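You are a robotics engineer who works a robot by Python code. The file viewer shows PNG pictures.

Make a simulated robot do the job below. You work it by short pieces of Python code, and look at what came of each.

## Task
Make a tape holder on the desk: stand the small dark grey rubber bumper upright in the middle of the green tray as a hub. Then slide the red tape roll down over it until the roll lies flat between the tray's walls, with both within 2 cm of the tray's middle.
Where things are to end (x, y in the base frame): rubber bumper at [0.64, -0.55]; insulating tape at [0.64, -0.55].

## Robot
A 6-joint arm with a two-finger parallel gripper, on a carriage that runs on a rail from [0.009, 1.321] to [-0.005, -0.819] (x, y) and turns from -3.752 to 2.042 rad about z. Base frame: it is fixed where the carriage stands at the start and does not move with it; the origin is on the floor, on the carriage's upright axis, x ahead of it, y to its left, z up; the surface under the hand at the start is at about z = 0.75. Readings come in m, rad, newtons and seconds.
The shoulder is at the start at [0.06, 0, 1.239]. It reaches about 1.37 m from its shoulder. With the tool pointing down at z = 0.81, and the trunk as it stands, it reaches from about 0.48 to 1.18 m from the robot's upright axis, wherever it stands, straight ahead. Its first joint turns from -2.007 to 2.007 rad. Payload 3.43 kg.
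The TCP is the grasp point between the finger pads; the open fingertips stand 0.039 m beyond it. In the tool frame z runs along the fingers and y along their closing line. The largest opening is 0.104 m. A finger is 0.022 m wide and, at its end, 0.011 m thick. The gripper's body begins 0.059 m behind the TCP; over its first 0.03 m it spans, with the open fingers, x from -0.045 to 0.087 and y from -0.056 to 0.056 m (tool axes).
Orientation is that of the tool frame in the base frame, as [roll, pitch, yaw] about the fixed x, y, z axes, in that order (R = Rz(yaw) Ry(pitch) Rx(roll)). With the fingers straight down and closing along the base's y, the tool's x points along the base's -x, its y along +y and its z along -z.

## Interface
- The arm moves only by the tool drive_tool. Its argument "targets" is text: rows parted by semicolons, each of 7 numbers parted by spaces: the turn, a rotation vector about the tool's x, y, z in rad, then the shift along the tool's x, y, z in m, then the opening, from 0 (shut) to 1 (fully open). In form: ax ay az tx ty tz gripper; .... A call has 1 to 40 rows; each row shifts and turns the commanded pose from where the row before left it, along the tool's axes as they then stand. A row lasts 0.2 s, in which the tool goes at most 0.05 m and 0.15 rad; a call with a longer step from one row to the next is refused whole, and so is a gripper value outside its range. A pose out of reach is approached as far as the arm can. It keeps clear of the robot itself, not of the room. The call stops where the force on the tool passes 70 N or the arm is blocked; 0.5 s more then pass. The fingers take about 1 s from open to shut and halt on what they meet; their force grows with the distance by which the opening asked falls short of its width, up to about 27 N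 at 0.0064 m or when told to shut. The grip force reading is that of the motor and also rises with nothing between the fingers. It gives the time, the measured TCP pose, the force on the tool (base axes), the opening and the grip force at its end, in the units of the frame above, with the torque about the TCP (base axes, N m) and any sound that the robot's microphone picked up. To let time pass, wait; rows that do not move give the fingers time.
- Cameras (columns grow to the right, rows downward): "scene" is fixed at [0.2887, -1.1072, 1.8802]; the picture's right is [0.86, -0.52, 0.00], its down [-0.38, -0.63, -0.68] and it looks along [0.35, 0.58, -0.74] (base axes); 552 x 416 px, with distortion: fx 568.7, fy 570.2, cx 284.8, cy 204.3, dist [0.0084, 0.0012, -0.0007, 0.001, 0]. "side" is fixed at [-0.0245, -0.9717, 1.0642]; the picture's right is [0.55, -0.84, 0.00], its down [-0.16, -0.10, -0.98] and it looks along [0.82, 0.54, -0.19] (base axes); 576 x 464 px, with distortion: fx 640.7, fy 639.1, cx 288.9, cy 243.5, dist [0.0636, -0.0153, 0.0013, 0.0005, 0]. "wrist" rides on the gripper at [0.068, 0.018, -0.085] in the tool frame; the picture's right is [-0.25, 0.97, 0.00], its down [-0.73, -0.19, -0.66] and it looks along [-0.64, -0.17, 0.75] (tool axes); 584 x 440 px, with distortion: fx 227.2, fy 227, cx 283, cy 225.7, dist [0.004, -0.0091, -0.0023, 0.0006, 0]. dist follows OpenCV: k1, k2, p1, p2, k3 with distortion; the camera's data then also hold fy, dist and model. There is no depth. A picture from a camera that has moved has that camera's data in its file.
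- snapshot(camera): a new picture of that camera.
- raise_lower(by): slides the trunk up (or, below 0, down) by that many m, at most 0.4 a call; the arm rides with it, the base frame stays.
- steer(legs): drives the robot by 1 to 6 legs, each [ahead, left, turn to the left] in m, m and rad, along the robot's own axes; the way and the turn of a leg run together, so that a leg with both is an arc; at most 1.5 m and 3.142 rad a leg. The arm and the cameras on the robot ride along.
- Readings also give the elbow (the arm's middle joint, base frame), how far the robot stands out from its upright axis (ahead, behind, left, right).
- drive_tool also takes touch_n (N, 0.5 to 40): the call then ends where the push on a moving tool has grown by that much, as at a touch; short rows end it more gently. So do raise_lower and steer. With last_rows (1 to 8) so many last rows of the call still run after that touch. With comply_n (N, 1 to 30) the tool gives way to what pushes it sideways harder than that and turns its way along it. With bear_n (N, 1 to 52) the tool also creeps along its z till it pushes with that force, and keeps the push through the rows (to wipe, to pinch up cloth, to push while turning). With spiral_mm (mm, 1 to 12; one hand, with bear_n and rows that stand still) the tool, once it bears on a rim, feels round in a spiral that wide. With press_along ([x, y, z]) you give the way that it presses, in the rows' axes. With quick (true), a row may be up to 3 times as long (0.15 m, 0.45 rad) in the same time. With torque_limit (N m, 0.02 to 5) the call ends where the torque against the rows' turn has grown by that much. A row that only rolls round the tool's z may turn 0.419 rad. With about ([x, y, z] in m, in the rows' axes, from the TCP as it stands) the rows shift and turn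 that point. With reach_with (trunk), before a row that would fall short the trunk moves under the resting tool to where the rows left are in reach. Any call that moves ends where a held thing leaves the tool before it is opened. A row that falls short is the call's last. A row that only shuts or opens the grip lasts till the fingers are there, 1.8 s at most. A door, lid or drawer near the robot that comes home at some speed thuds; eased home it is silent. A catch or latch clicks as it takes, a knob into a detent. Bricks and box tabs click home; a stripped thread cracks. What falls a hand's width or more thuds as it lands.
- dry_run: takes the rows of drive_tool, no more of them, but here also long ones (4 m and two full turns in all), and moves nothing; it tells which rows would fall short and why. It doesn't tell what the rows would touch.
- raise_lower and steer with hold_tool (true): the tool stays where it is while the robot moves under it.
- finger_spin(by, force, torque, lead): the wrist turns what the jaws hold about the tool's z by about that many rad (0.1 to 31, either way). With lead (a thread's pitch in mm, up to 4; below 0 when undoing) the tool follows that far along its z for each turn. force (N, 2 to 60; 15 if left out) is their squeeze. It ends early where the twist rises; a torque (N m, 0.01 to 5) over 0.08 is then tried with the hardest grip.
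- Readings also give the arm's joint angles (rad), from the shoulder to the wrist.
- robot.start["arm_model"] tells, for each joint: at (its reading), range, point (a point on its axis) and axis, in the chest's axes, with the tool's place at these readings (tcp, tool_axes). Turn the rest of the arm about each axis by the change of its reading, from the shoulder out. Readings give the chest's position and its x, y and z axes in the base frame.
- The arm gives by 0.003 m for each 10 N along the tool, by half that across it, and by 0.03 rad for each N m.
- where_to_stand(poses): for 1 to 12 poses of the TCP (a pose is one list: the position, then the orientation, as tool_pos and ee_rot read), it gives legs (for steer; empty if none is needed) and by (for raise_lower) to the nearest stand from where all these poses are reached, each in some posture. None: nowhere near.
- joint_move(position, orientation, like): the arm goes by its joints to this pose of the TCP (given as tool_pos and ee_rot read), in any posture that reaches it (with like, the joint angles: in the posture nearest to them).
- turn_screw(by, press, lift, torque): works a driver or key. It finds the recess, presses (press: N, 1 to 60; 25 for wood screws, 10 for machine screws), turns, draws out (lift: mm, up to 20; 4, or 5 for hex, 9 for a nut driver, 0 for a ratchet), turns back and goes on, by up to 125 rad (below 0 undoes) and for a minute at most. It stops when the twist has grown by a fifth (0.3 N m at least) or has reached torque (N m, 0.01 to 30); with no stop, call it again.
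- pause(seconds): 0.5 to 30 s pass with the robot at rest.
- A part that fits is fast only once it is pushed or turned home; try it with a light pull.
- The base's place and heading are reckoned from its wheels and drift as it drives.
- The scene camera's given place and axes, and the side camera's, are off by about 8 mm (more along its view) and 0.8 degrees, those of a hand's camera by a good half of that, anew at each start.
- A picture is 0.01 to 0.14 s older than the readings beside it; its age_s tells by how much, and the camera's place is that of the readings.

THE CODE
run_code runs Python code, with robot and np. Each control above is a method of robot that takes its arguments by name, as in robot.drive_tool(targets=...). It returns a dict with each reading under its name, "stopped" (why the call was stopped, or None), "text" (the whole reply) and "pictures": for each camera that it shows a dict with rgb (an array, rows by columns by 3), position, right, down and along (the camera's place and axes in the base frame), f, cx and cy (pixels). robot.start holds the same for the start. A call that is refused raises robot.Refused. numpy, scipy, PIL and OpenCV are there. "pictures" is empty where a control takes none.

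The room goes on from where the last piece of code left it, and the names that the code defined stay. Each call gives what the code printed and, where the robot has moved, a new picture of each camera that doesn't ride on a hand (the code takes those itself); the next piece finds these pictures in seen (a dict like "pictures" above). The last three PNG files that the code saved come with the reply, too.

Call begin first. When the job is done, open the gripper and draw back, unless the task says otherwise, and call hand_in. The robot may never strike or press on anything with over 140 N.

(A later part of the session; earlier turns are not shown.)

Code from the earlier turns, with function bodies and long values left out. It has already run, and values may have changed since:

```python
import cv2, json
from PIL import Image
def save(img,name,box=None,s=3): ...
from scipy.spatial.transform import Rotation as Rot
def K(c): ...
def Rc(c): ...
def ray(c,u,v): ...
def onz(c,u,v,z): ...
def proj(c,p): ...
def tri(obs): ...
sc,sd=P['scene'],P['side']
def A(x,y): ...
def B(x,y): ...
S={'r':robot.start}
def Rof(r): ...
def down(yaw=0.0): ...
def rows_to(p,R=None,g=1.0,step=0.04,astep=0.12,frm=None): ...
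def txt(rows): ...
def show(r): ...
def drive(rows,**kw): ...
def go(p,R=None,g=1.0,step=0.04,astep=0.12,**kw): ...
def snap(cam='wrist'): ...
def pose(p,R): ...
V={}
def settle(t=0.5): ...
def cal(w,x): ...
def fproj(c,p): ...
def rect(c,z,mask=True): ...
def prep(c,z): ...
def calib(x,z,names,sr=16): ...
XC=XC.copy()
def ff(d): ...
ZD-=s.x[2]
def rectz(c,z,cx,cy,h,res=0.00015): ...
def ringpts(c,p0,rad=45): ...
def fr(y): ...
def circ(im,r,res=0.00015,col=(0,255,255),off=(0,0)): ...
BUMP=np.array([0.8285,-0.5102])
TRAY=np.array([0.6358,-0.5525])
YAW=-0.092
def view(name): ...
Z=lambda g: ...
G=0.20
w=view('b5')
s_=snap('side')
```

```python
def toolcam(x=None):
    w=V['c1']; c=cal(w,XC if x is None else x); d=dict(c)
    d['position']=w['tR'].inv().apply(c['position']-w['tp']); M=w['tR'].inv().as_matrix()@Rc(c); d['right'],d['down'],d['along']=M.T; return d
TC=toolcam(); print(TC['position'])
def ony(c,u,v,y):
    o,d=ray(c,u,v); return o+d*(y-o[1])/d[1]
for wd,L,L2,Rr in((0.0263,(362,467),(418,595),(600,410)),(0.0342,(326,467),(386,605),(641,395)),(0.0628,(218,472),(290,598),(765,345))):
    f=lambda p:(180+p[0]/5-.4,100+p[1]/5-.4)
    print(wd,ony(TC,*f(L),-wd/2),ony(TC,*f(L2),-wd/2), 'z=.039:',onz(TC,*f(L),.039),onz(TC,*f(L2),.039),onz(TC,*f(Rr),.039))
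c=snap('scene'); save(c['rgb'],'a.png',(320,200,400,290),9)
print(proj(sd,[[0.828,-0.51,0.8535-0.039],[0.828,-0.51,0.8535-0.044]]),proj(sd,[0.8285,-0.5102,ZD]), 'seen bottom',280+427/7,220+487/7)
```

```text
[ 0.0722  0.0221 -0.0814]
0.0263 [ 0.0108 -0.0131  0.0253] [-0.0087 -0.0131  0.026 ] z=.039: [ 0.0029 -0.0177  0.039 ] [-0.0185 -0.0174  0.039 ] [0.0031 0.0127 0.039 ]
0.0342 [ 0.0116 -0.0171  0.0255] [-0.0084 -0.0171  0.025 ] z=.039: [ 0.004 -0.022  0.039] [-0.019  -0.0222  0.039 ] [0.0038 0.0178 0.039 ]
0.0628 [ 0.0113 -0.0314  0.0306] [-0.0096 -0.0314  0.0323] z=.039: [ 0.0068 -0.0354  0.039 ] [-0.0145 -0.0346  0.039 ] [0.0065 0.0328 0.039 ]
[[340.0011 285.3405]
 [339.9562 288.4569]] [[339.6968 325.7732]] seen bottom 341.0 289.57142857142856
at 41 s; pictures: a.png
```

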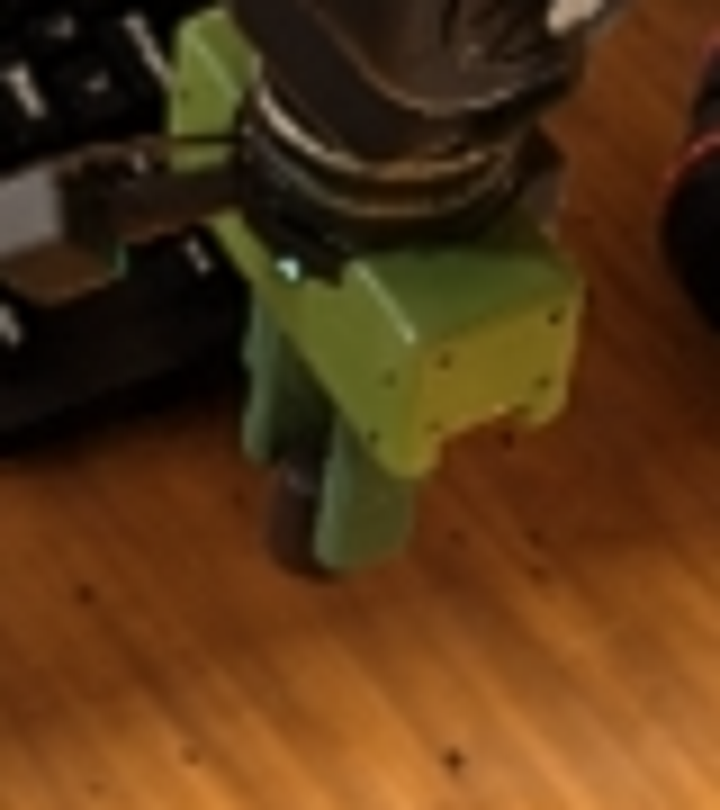

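```python
go([*TRAY,0.853],None,g=G,step=0.02)
go([*TRAY,0.815],None,g=G,step=0.01)
w=view('b6'); save(w['rgb'],'a.png',None,2); show(S['r'])
Image.fromarray(circ(rectz(cal(w,XC),0.770,*TRAY,0.08),0.014)).save('b.png')
```

```text
{'stopped': 'stopped in row 3: the held thing left the tool; the commanded pose is now the measured one', 'clock': 41.7, 'tool_pos': [0.7988, -0.515, 0.8544], 'ee_rot': [3.139, 0.009, 3.055], 'ft_force': [0.3, -0.3, 0.4], 'torque': [-0.01, -0.02, -0.02], 'width': 0.0202, 'grip_force': 0.0}
{'stopped': None, 'clock': 46.1, 'tool_pos': [0.635, -0.5544, 0.8134], 'ee_rot': [3.137, 0.009, 3.055], 'ft_force': [1.2, 0.4, -0.3], 'torque': [-0.01, 0.04, -0.04], 'width': 0.0204, 'grip_force': 0.0}
b6 [ 0.6349 -0.5566  0.814 ] [ 0.6351 -0.5544  0.8135] [3.139, 0.009, 3.055]
{'stopped': None, 'clock': 46.6, 'tool_pos': [0.6351, -0.5544, 0.8135], 'ee_rot': [3.139, 0.009, 3.055], 'ft_force': [0.2, 0.2, 0.0], 'torque': [-0.02, 0.04, 0.0], 'width': 0.0204, 'grip_force': 0.0}
at 47 s; pictures: scene, side, a.png, b.png
```

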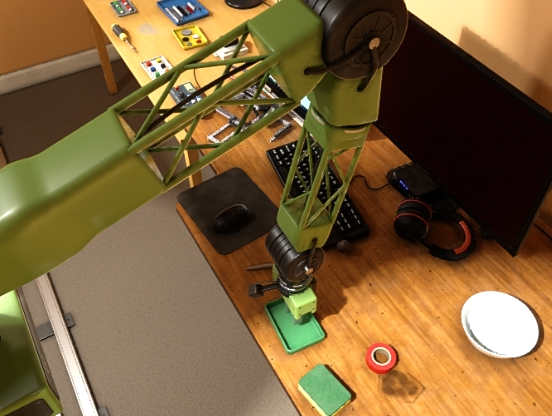

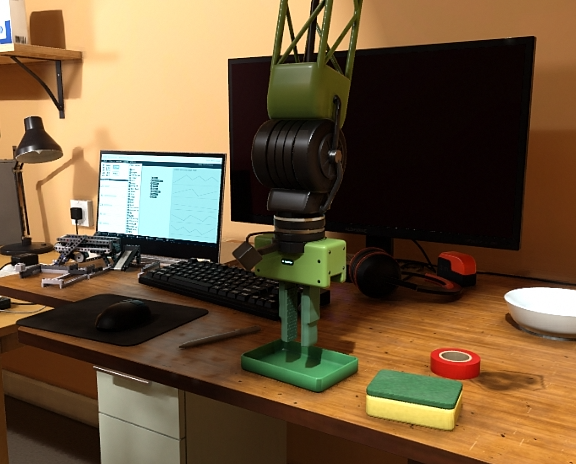

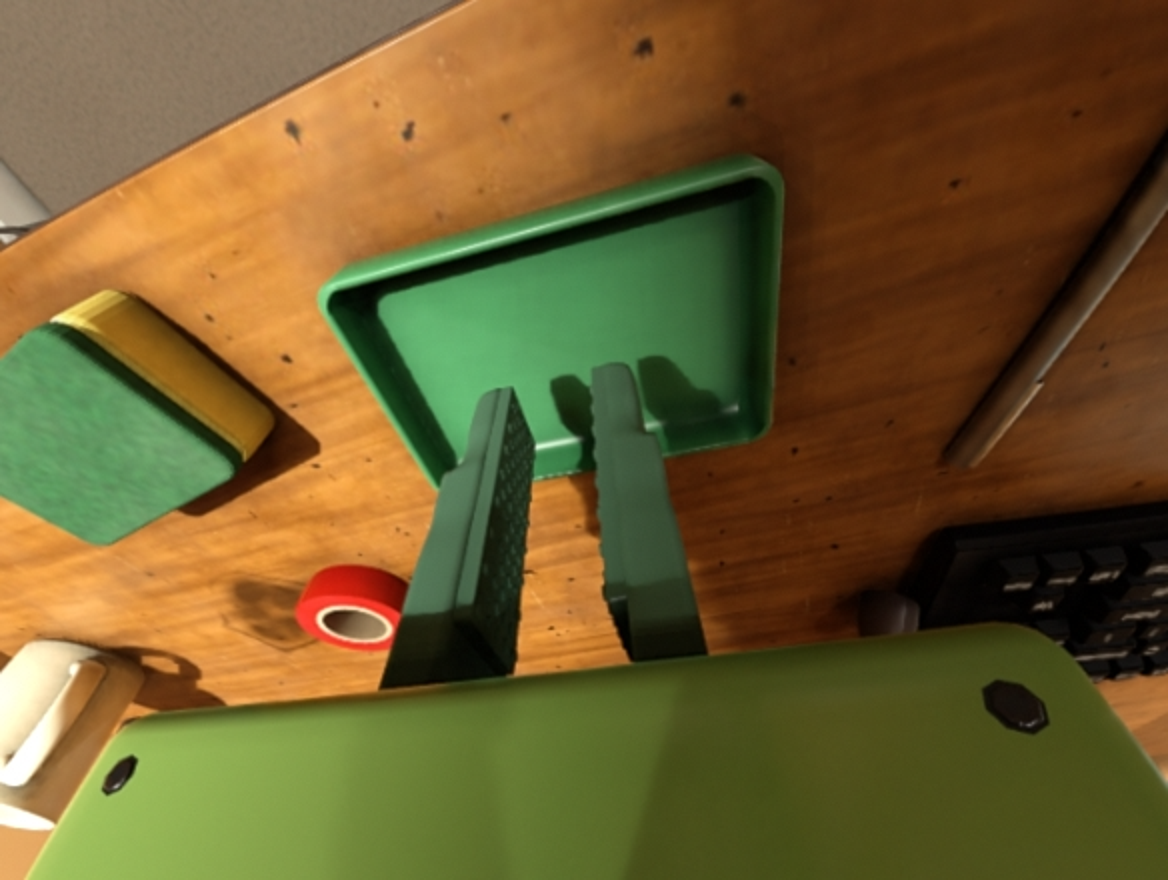

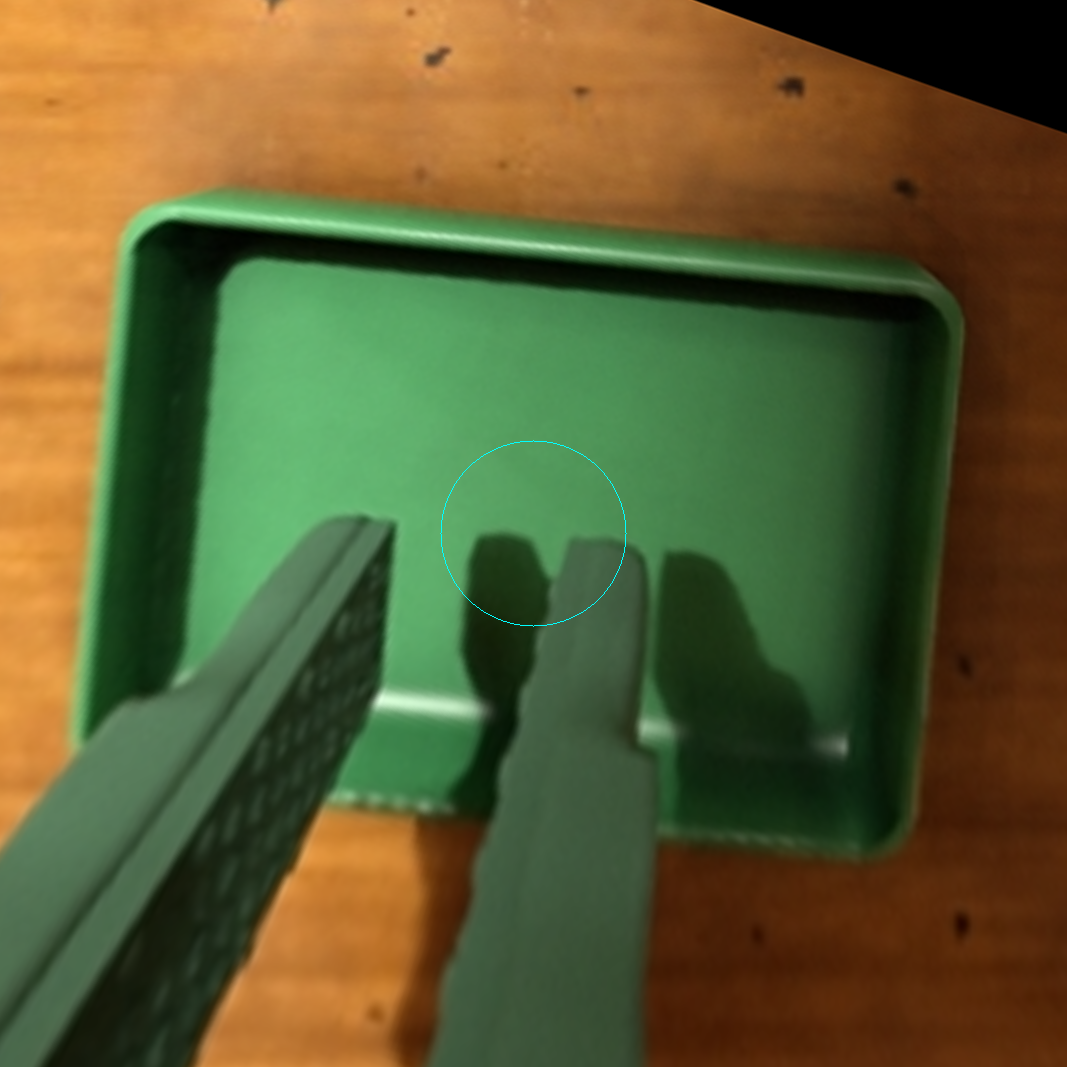

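```python
class Stop(Exception): pass
def drive(rows,ok=False,**kw):
    r=robot.drive_tool(targets=txt(rows),**kw); S['r']=r; show(r)
    extra=[l for l in r['text'].split('\n') if 'sound' in l or 'hear' in l or 'thud' in l]
    if extra: print(extra)
    if r['stopped'] and not ok: raise Stop(r['stopped'])
    return r
save(seen['scene']['rgb'],'c.png',(300,210,390,290),9)
go([*TRAY,0.88],None,g=0.6,step=0.02)
go([0.80,-0.47,0.88],down(0),g=1.0)
w=view('d1'); save(w['rgb'],'a.png',None,2)
go([0.89,-0.46,0.87],down(0),g=1.0)
w=view('d2'); save(w['rgb'],'b.png',None,2)
```

```text
{'stopped': None, 'clock': 47.8, 'tool_pos': [0.6352, -0.5535, 0.8822], 'ee_rot': [3.139, 0.009, 3.055], 'ft_force': [-0.6, -0.5, 0.0], 'torque': [0.01, -0.01, 0.01], 'width': 0.0619, 'grip_force': 0.1}
{'stopped': None, 'clock': 49.2, 'tool_pos': [0.7989, -0.4672, 0.88], 'ee_rot': [3.136, -0.003, -3.141], 'ft_force': [-0.2, 0.8, 0.8], 'torque': [-0.01, 0.02, 0.02], 'width': 0.1041, 'grip_force': 0.0}
d1 [ 0.7991 -0.4677  0.8799] [ 0.7984 -0.4674  0.8798] [3.136, -0.001, -3.141]
{'stopped': None, 'clock': 50.8, 'tool_pos': [0.8905, -0.4625, 0.8702], 'ee_rot': [-3.139, -0.007, -3.141], 'ft_force': [-0.4, -0.4, 0.4], 'torque': [-0.02, -0.01, 0.01], 'width': 0.1041, 'grip_force': 0.1}
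d2 [ 0.8908 -0.4627  0.8702] [ 0.8905 -0.4625  0.8703] [-3.14, -0.005, -3.137]
at 51 s; pictures: scene, side, c.png, a.png, b.png
```

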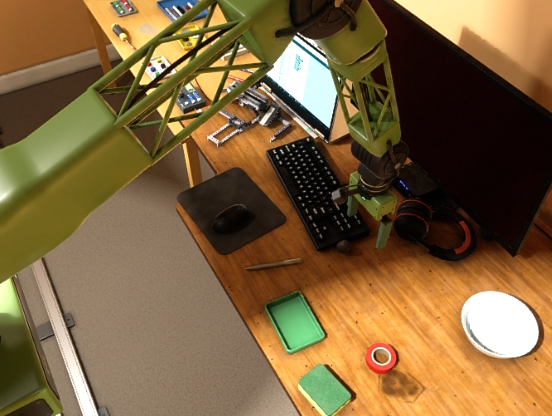

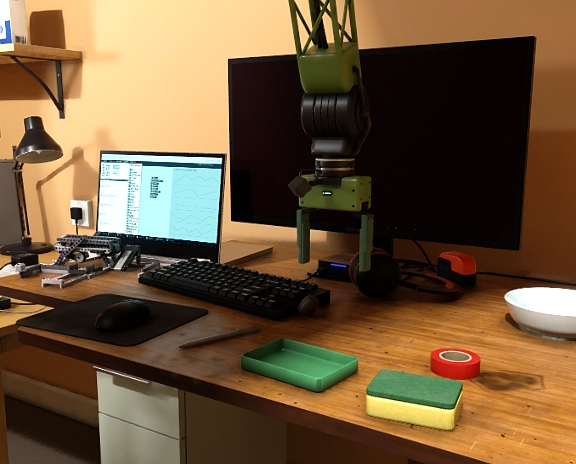

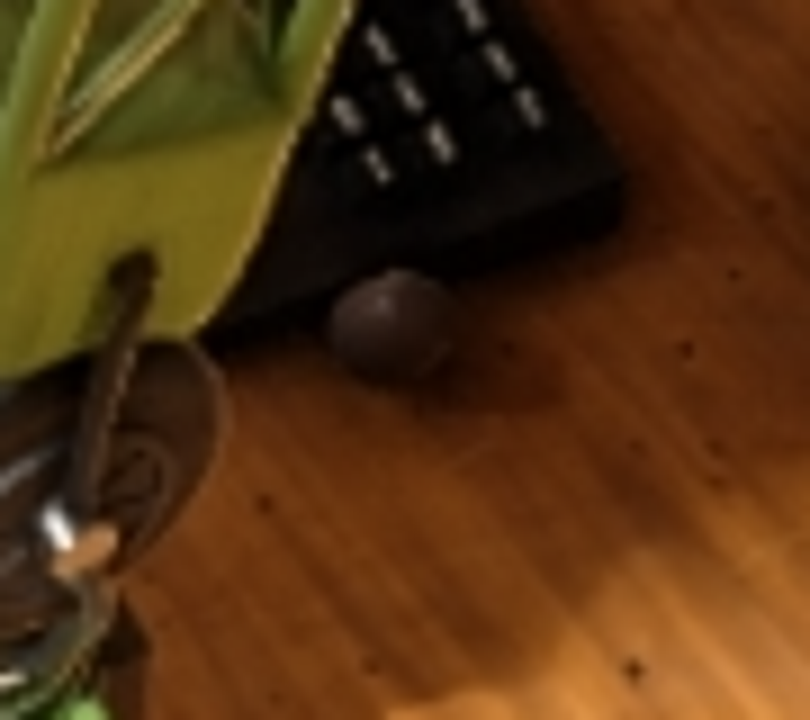

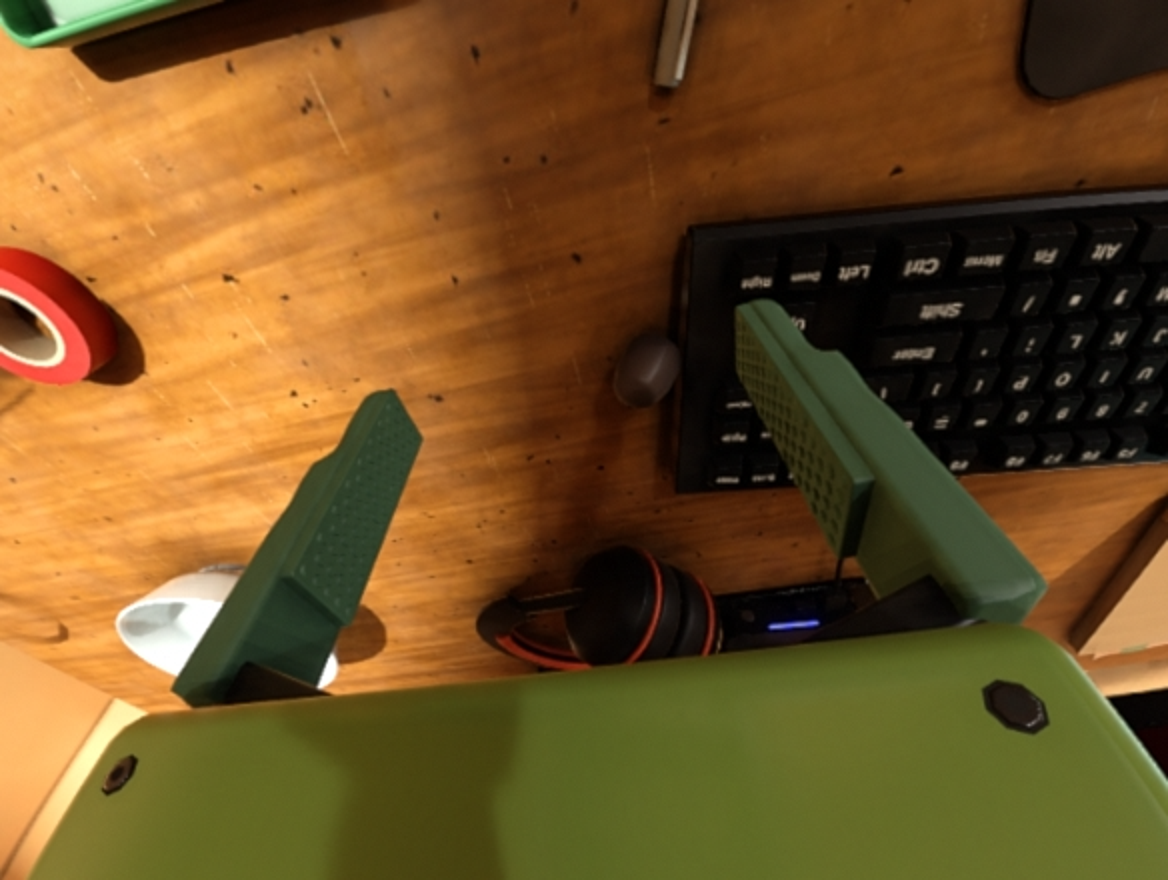

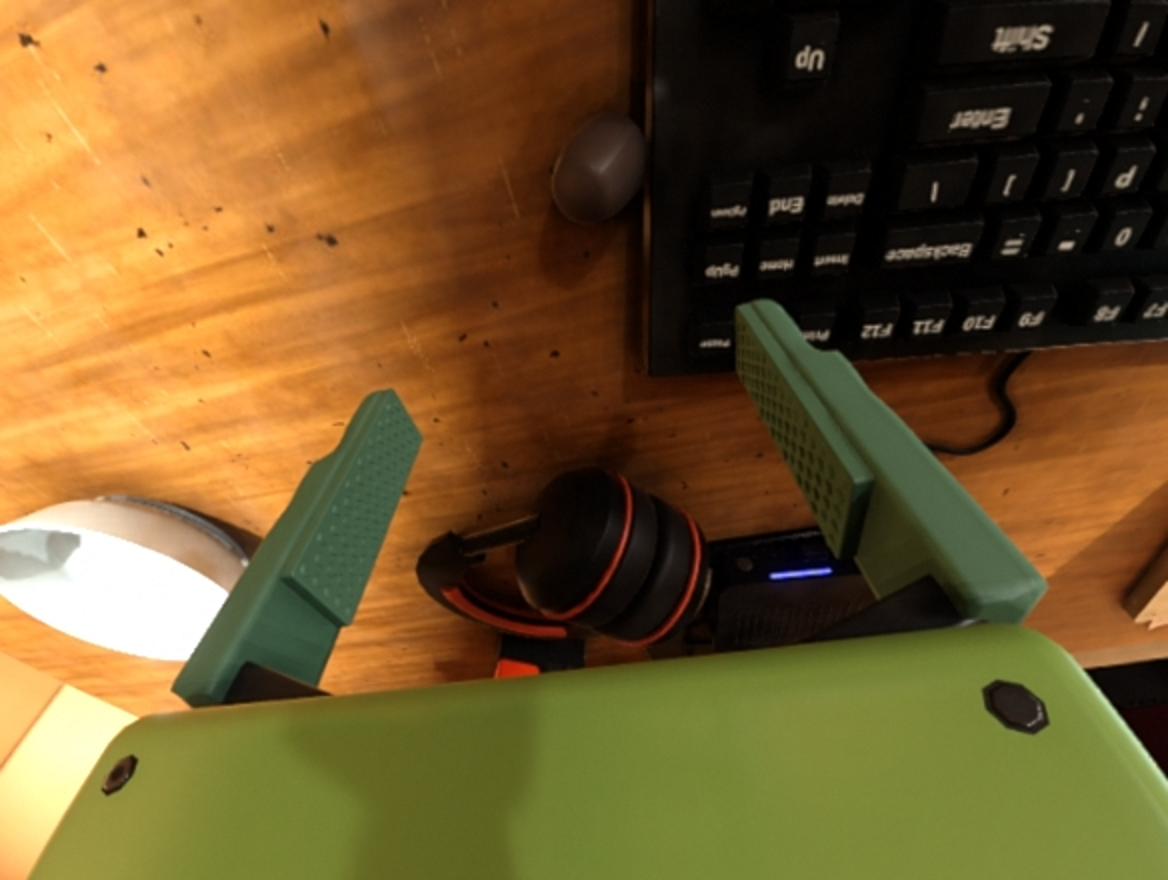

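```python
def zoom(c,p,h=40,s=8,gain=2.2):
    u,v=proj(c,p)[0]; u=int(round(u));v=int(round(v))
    im=cv2.copyMakeBorder(np.asarray(c['rgb']),200,200,200,200,cv2.BORDER_CONSTANT)[v-h+200:v+h+200,u-h+200:u+h+200]
    im=cv2.resize(im,None,fx=s,fy=s,interpolation=cv2.INTER_CUBIC).astype(np.float32)
    return np.clip(255*(im/255)**(1/1.3)*gain*0.8,0,255).astype(np.uint8)
p,e=tri([(cal(V['d1'],XC),323,185),(cal(V['d2'],XC),299.5,83.5)]); print(p,e); BP=p
go([0.85,-0.47,0.845],down(0.8),g=1.0); view('d3')
go([0.85,-0.48,0.835],down(1.57),g=1.0); view('d4')
go([0.84,-0.47,0.85],down(2.3),g=1.0); view('d5')
ims=[zoom(cal(V[k],XC),BP,32,8) for k in('d1','d2','d3','d4','d5')]
ims.append(zoom(snap('side'),BP,16,16))
Image.fromarray(np.vstack([np.hstack(ims[:3]),np.hstack(ims[3:])])).save('a.png')
save(V['d4']['rgb'],'b.png',None,2)
```

```text
[ 0.849  -0.4388  0.7651] [array([-0.2,  0. ]), array([ 0.2, -0.1])]
{'stopped': None, 'clock': 53.0, 'tool_pos': [0.8498, -0.4705, 0.8428], 'ee_rot': [-3.139, -0.002, -2.343], 'ft_force': [-0.4, 0.1, -0.2], 'torque': [-0.04, 0.07, 0.01], 'width': 0.1041, 'grip_force': 0.1}
d3 [ 0.8505 -0.4707  0.8434] [ 0.8502 -0.4703  0.843 ] [-3.138, -0.002, -2.345]
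{'stopped': None, 'clock': 55.3, 'tool_pos': [0.8519, -0.4782, 0.8374], 'ee_rot': [-3.136, 0.006, -1.569], 'ft_force': [0.5, -0.5, -0.4], 'torque': [0.01, 0.0, 0.02], 'width': 0.1041, 'grip_force': 0.1}
d4 [ 0.8509 -0.4785  0.8371] [ 0.8519 -0.4782  0.8374] [-3.136, 0.006, -1.57]
{'stopped': None, 'clock': 57.7, 'tool_pos': [0.8389, -0.4706, 0.8489], 'ee_rot': [3.134, 0.003, -0.842], 'ft_force': [-0.8, 0.3, -0.8], 'torque': [0.02, 0.01, 0.01], 'width': 0.1041, 'grip_force': 0.0}
d5 [ 0.8397 -0.4711  0.8484] [ 0.8385 -0.4707  0.8489] [3.136, 0.002, -0.843]
at 58 s; pictures: scene, side, a.png, b.png
```

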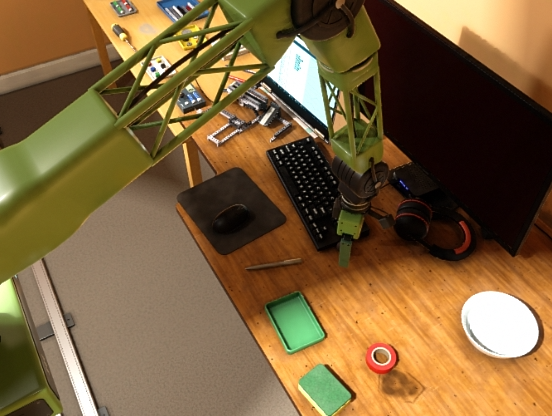

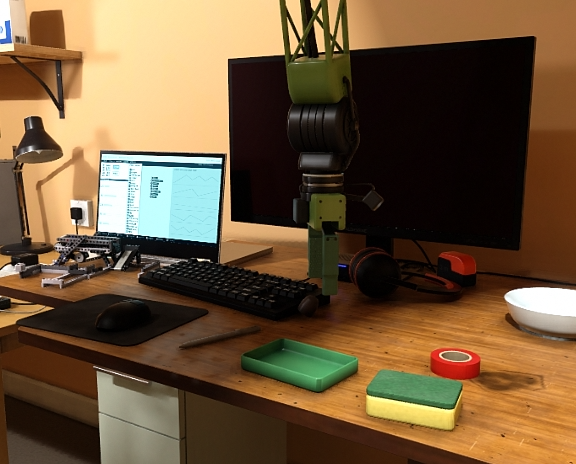

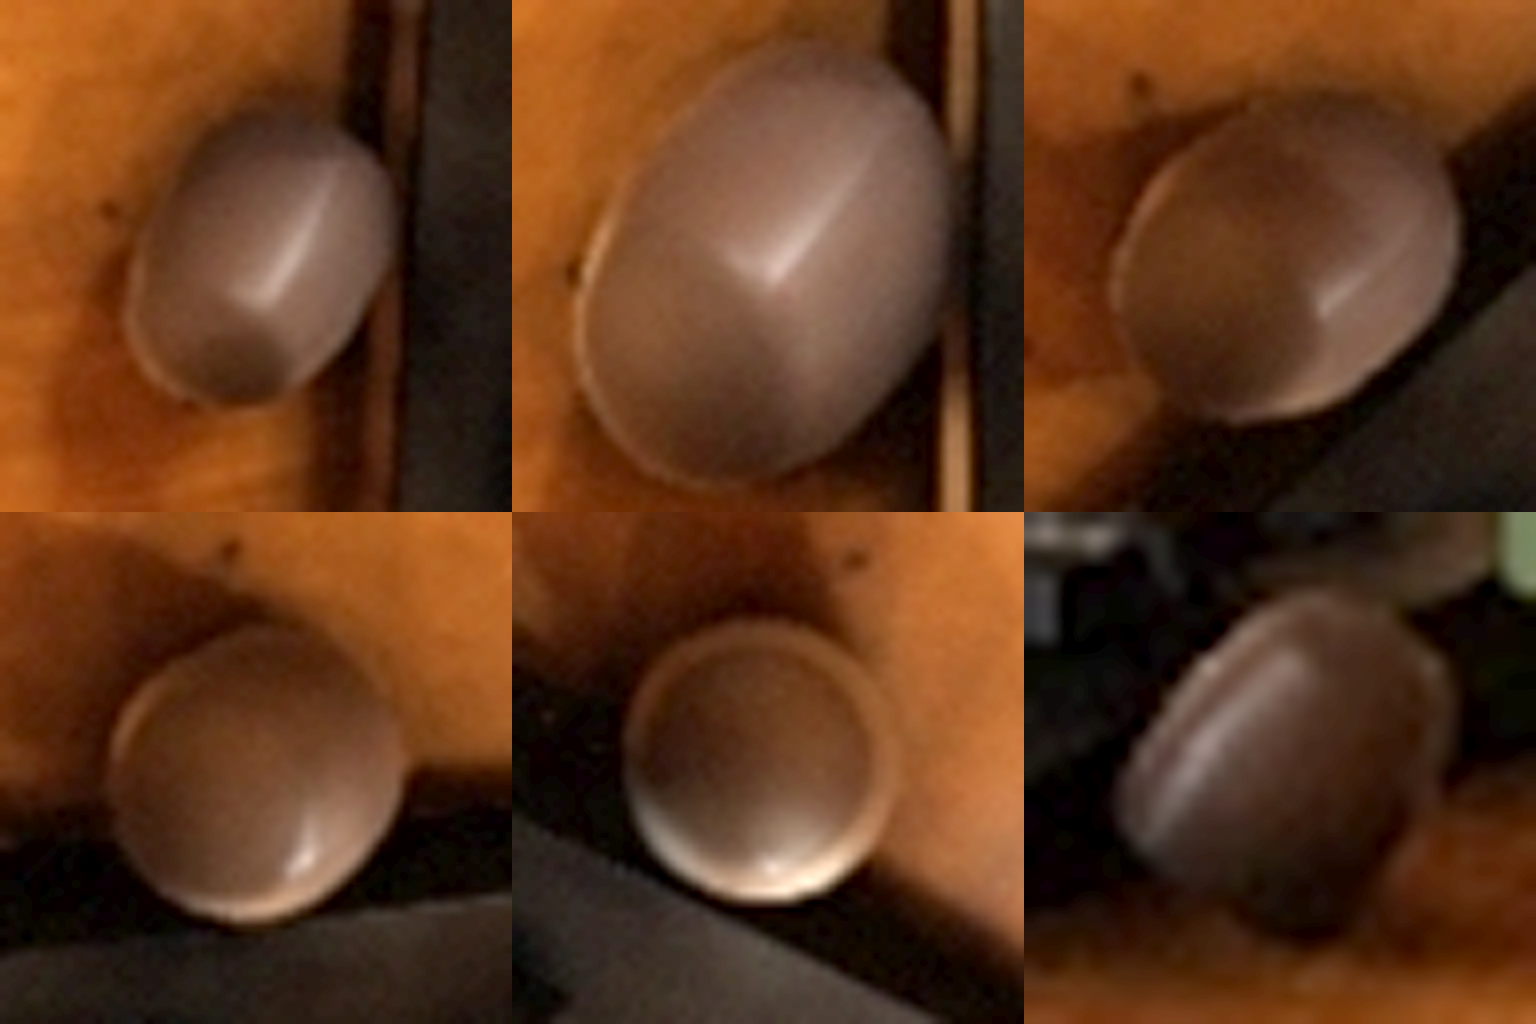

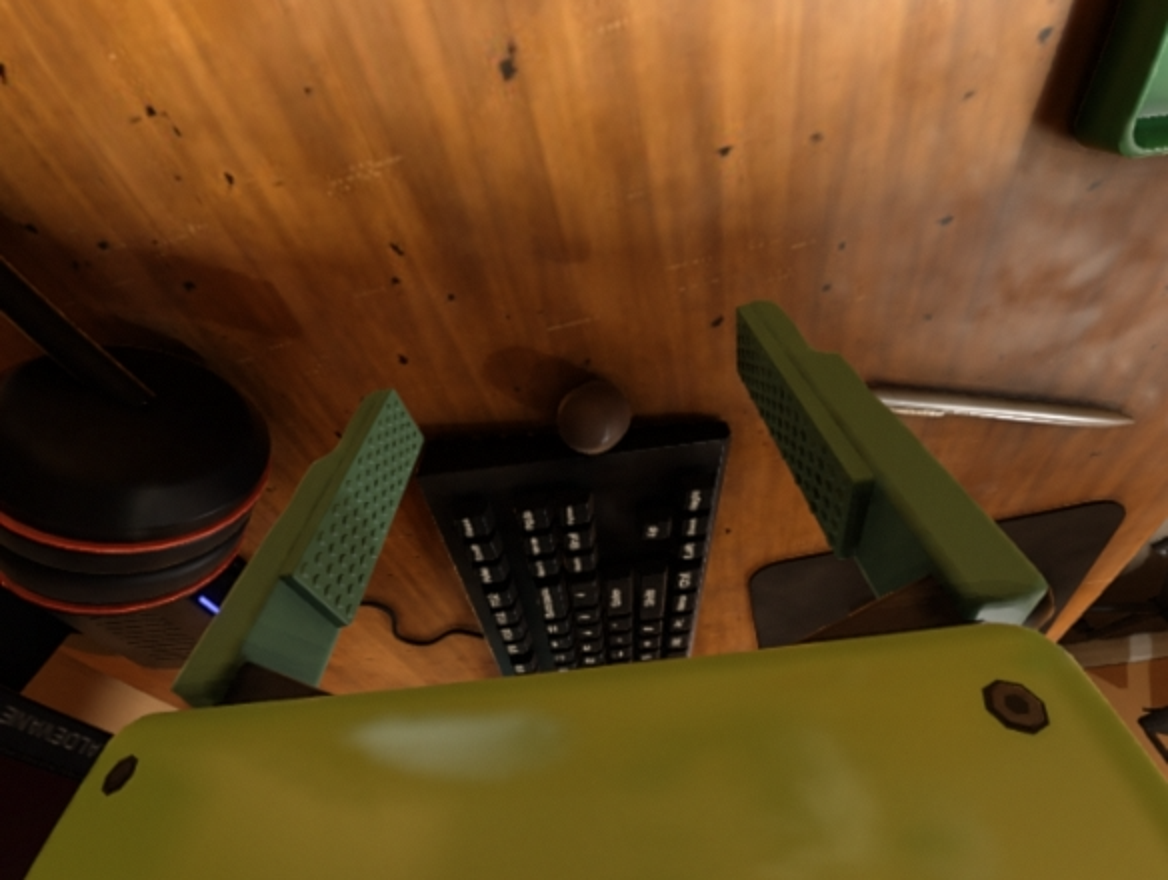

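```python
from scipy.optimize import minimize
from scipy.ndimage import map_coordinates
from scipy.spatial import ConvexHull
TH=np.linspace(0,2*np.pi,48,endpoint=False)
def profile(s):
    r0,r1,h1,r2,h2,h=s
    return [(r0-0.0007,0),(r0,0.001),(r1,h1),(r2,h2),(r2*0.45,h)]
def model(s,p,a):
    a=np.array(a,float)/np.linalg.norm(a); e1=np.cross(a,[1,0,0.]); e1/=np.linalg.norm(e1); e2=np.cross(a,e1)
    return np.concatenate([p+a*h+r*(np.outer(np.cos(TH),e1)+np.outer(np.sin(TH),e2)) for r,h in profile(s)])
def sil(c,pts,n=72):
    uv=fproj(c,pts); q=uv[ConvexHull(uv).vertices]; q=np.vstack([q,q[:1]])
    L=np.r_[0,np.cumsum(np.linalg.norm(np.diff(q,axis=0),axis=1))]; t=np.linspace(0,L[-1],n,endpoint=False)
    P_=np.c_[np.interp(t,L,q[:,0]),np.interp(t,L,q[:,1])]; T=np.roll(P_,-1,0)-np.roll(P_,1,0); T/=np.linalg.norm(T,axis=1)[:,None]
    return P_,np.c_[T[:,1],-T[:,0]]
def feat(c):
    return cv2.GaussianBlur(np.log(np.asarray(c['rgb']).astype(np.float32)+10),(0,0),0.7)
def score(c,F,pts,off=(0,0)):
    P_,N=sil(c,pts); P_=P_+off; a=P_+N*0.8; b=P_-N*0.8
    d=np.array([map_coordinates(F[...,k],[a[:,1],a[:,0]],order=1)-map_coordinates(F[...,k],[b[:,1],b[:,0]],order=1) for k in range(3)])
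    return np.mean(np.sqrt(np.linalg.norm(d,axis=0)+1.5*abs(d[0]-d[2])))
def overlay(c,pts,off=(0,0),h=32,s=8,ctr=None):
    ctr=pts.mean(0) if ctr is None else ctr
    im=zoom(c,ctr,h,s).copy(); u,v=np.round(proj(c,ctr)[0]); P_,_=sil(c,pts)
    for q in (P_+off-[u-h,v-h]+0.5)*s: cv2.circle(im,(int(q[0]),int(q[1])),1,(0,255,255),-1)
    return im
def bestoff(c,F,pts,rng=2.0):
    g=np.arange(-rng,rng+.01,0.5); return max(((score(c,F,pts,(a,b))-0.004*(a*a+b*b),(a,b)) for a in g for b in g))[1]
ks=['b1','b2','c0','tape1','c2','c3','tray1']; cs=[cal(V[k],XC) for k in ks]; Fs=[feat(c) for c in cs]
y=np.array([14,13,18,9.5,28,32.,0,0]); offs=[(0,0)]*len(ks)
mk=lambda y:model(y[:6]/1000,np.array([*(BUMP+y[6:8]/1000),ZD]),[0,0,1])
for it in range(3):
    y=minimize(lambda y:-sum(score(c,F,mk(y),o) for c,F,o in zip(cs,Fs,offs)),y,method='Nelder-Mead',options=dict(initial_simplex=np.vstack([y,y+np.eye(8)*1.0]),maxfev=500)).x
    offs=[bestoff(c,F,mk(y)) for c,F in zip(cs,Fs)]
print(y,offs); SH=y[:6]/1000
ims=[overlay(c,mk(y),o,36,7) for c,o in zip(cs,offs)]
Image.fromarray(np.vstack([np.hstack(ims[:3]),np.hstack(ims[3:6])])).save('a.png')
ks=['d1','d2','d3','d4','d5']; cs=[cal(V[k],XC) for k in ks]; Fs=[feat(c) for c in cs]; offs=[(0,0)]*5
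def mk2(y):
    a=np.array([y[3]/30,y[4]/30,1]); a/=np.linalg.norm(a); return model(SH,BP+y[:3]/1000-a*0.015,a)
best=None
for a0 in((8,-18),(14,-20),(12,-28)):
    y=np.array([0,0,2.,*a0])
    s=minimize(lambda y:-sum(score(c,F,mk2(y),o) for c,F,o in zip(cs,Fs,offs)),y,method='Nelder-Mead',options=dict(initial_simplex=np.vstack([y,y+np.eye(5)*2.0]),maxfev=400))
    if best is None or s.fun<best.fun: best=s
y=best.x
for it in range(2):
    offs=[bestoff(c,F,mk2(y)) for c,F in zip(cs,Fs)]
    y=minimize(lambda y:-sum(score(c,F,mk2(y),o) for c,F,o in zip(cs,Fs,offs)),y,method='Nelder-Mead',options=dict(initial_simplex=np.vstack([y,y+np.eye(5)*1.0]),maxfev=400)).x
AX=np.array([y[3]/30,y[4]/30,1]); AX/=np.linalg.norm(AX); BC=BP+y[:3]/1000
print(y,offs,'centre',BC,'axis',AX,'tilt',np.degrees(np.arccos(AX[2])),'lowest',mk2(y)[:,2].min())
ims=[overlay(c,mk2(y),o,36,7) for c,o in zip(cs,offs)]+[overlay(snap('side'),mk2(y),(0,0),18,14)]
Image.fromarray(np.vstack([np.hstack(ims[:3]),np.hstack(ims[3:6])])).save('b.png')
```

```text
[14.434  13.0115 17.3125 10.2585 26.4084 32.0552 -0.3491 -0.0287] [(np.float64(-0.5), np.float64(0.5)), (np.float64(0.0), np.float64(-1.5)), (np.float64(0.0), np.float64(0.5)), (np.float64(0.0), np.float64(1.0)), (np.float64(0.0), np.float64(0.0)), (np.float64(0.0), np.float64(0.5)), (np.float64(-0.5), np.float64(0.0))]
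[  1.6831  -3.2774   3.9982   6.2533 -21.151 ] [(np.float64(0.5), np.float64(-1.5)), (np.float64(0.0), np.float64(0.0)), (np.float64(0.5), np.float64(-0.5)), (np.float64(0.0), np.float64(2.0)), (np.float64(-0.5), np.float64(0.0))] centre [ 0.8507 -0.4421  0.7691] axis [ 0.1679 -0.568   0.8057] tilt 36.323316517591316 lowest 0.7489271819506708
at 58 s; pictures: a.png, b.png
```

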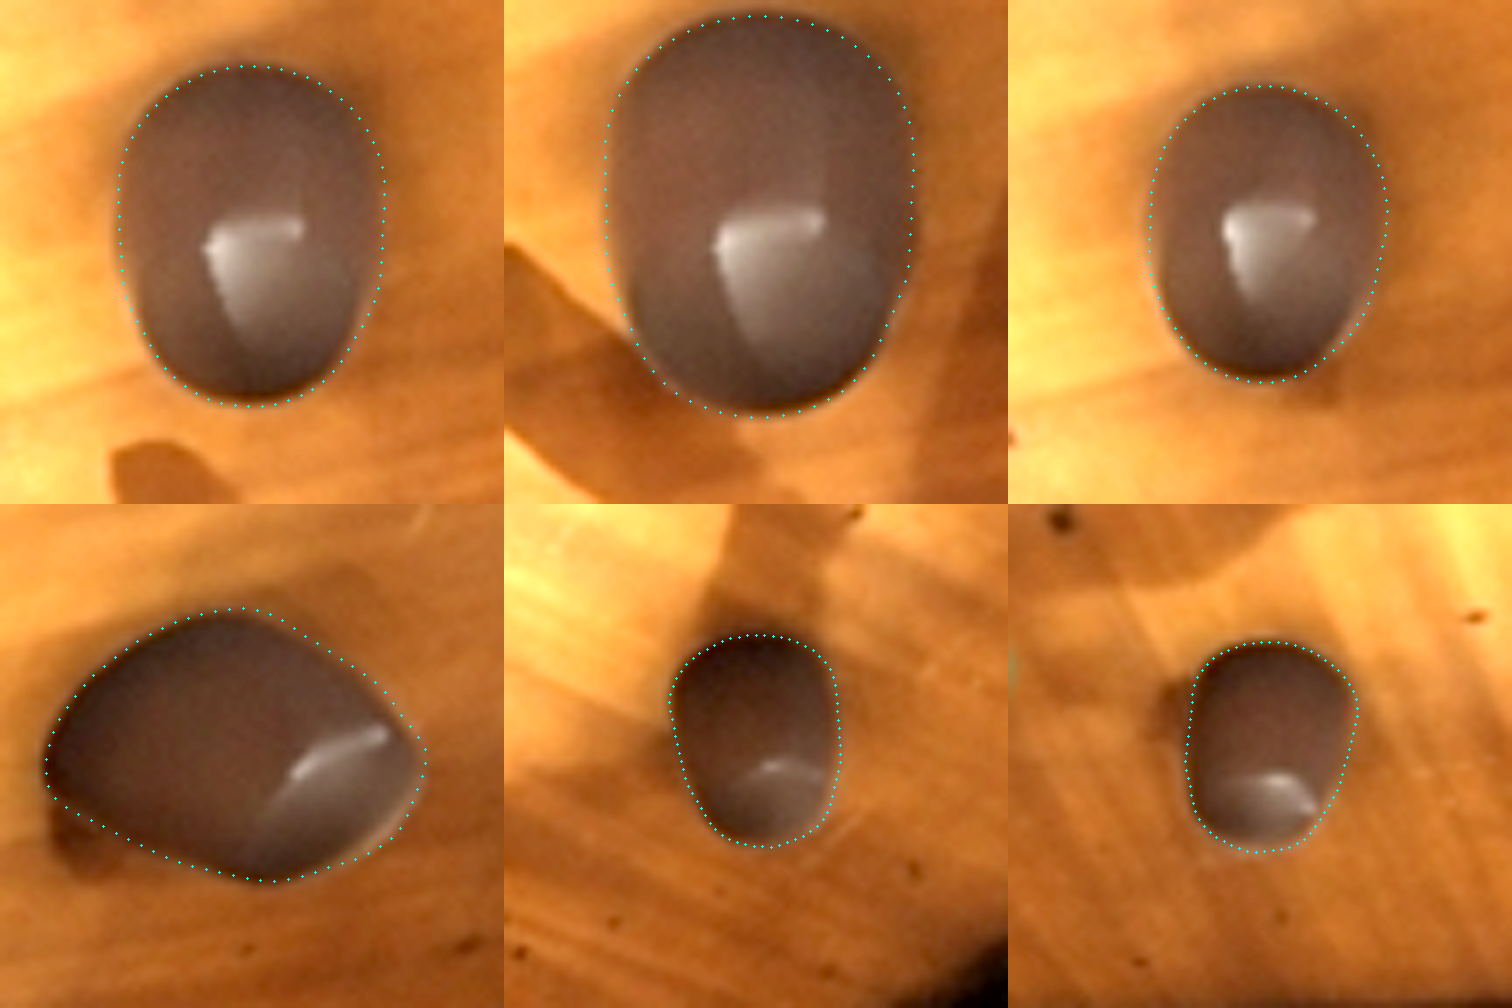

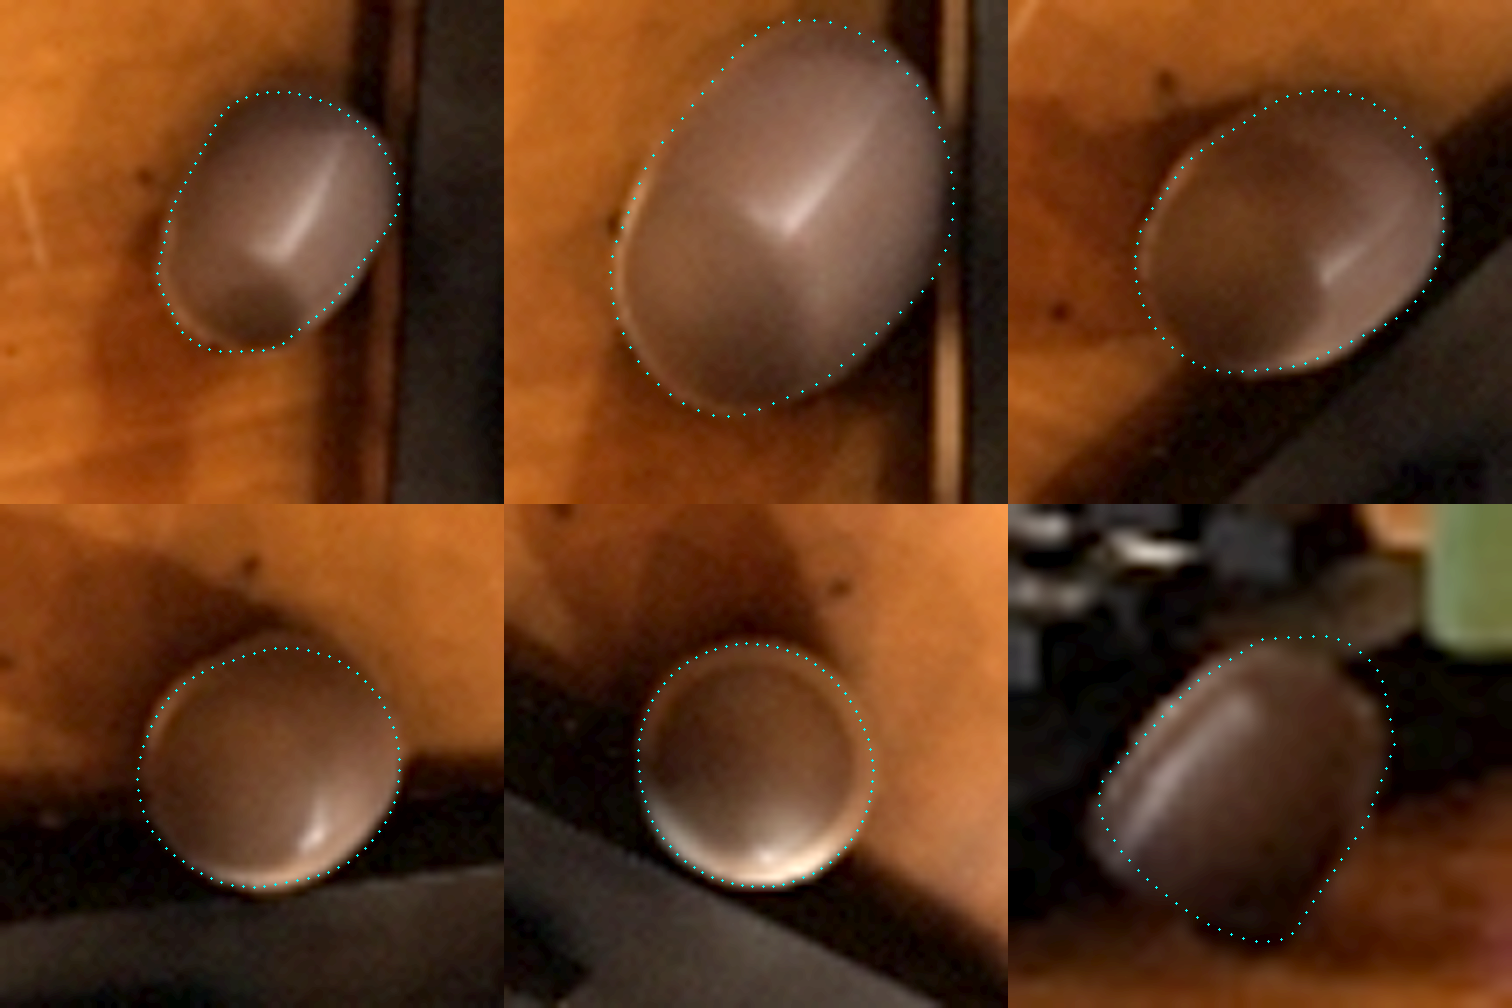

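```python
BASE=BC-AX*0.015; print(BASE)
tz=-AX; tx=np.array([0,0,1.])-AX*AX[2]; tx/=np.linalg.norm(tx); ty=np.cross(tz,tx)
RT=Rot.from_matrix(np.c_[tx,ty,tz]); print(RT.as_matrix())
YT=np.arctan2(-tx[1],-tx[0]); print(YT)
# keyboard corners (top of end face) and headphone
d1,d2,d4=[cal(V[k],XC) for k in('d1','d2','d4')]
print('kb far top',tri([(d1,338.5,245.5),(d2,324.5,187),(d4,208.5,237)]))
print('kb near top',tri([(d1,345,113),(d4,364.5,216)]))
print('headphone',tri([(d1,308,302),(d2,290,271),(d4,62,225)]))
ims=[]
for c in(d1,d2):
    im=rectz(c,0.766,0.85,-0.435,0.06,0.00015).copy()
    for sy in(-1,1):
        q=np.array([BASE+AX*t+tx*a+ty*sy*b for t,a,b in((0.002,.011,.024),(0.002,.011,.035),(0.002,-.011,.035),(0.002,-.011,.024))])
        cv2.polylines(im,[np.c_[(q[:,1]+0.435+0.06)/0.00015,(q[:,0]-0.85+0.06)/0.00015].astype(np.int32)],True,(0,255,255))
    ims.append(np.clip(255*(im/255)**0.6,0,255).astype(np.uint8))
Image.fromarray(np.hstack(ims)).save('a.png')
p0,R0=np.array(S['r']['tool_pos']),Rof(S['r'])
rows=rows_to([0.84,-0.50,0.88],R0)+rows_to([0.84,-0.50,0.88],down(0.5),frm=(np.array([0.84,-0.50,0.88]),R0),astep=1)+rows_to([0.84,-0.50,0.88],down(YT),frm=(np.array([0.84,-0.50,0.88]),down(0.5)),astep=1)+rows_to(BASE+AX*0.10,RT,frm=(np.array([0.84,-0.50,0.88]),down(YT)))+rows_to(BASE+AX*0.028,RT,frm=(BASE+AX*0.10,RT))
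print(robot.dry_run(targets=txt(rows))['text'])
```

```text
[ 0.8482 -0.4335  0.7571]
[[-0.2284  0.959  -0.1679]
 [ 0.7726  0.2835  0.568 ]
 [ 0.5923 -0.     -0.8057]]
-1.2833358700714608
kb far top (array([ 0.9307, -0.4337,  0.7736]), [array([-0.1,  0.6]), array([ 0.5, -0.8]), array([-0.1, -0.4])])
kb near top (array([ 0.7921, -0.4097,  0.7572]), [array([1.2, 1.2]), array([ 1.1, -1.2])])
headphone (array([ 1.0181, -0.4878,  0.791 ]), [array([0.5, 1.8]), array([-0. , -0.6]), array([ 2., -2.])])
every row is in reach
at 58 s; pictures: scene, side, a.png
```

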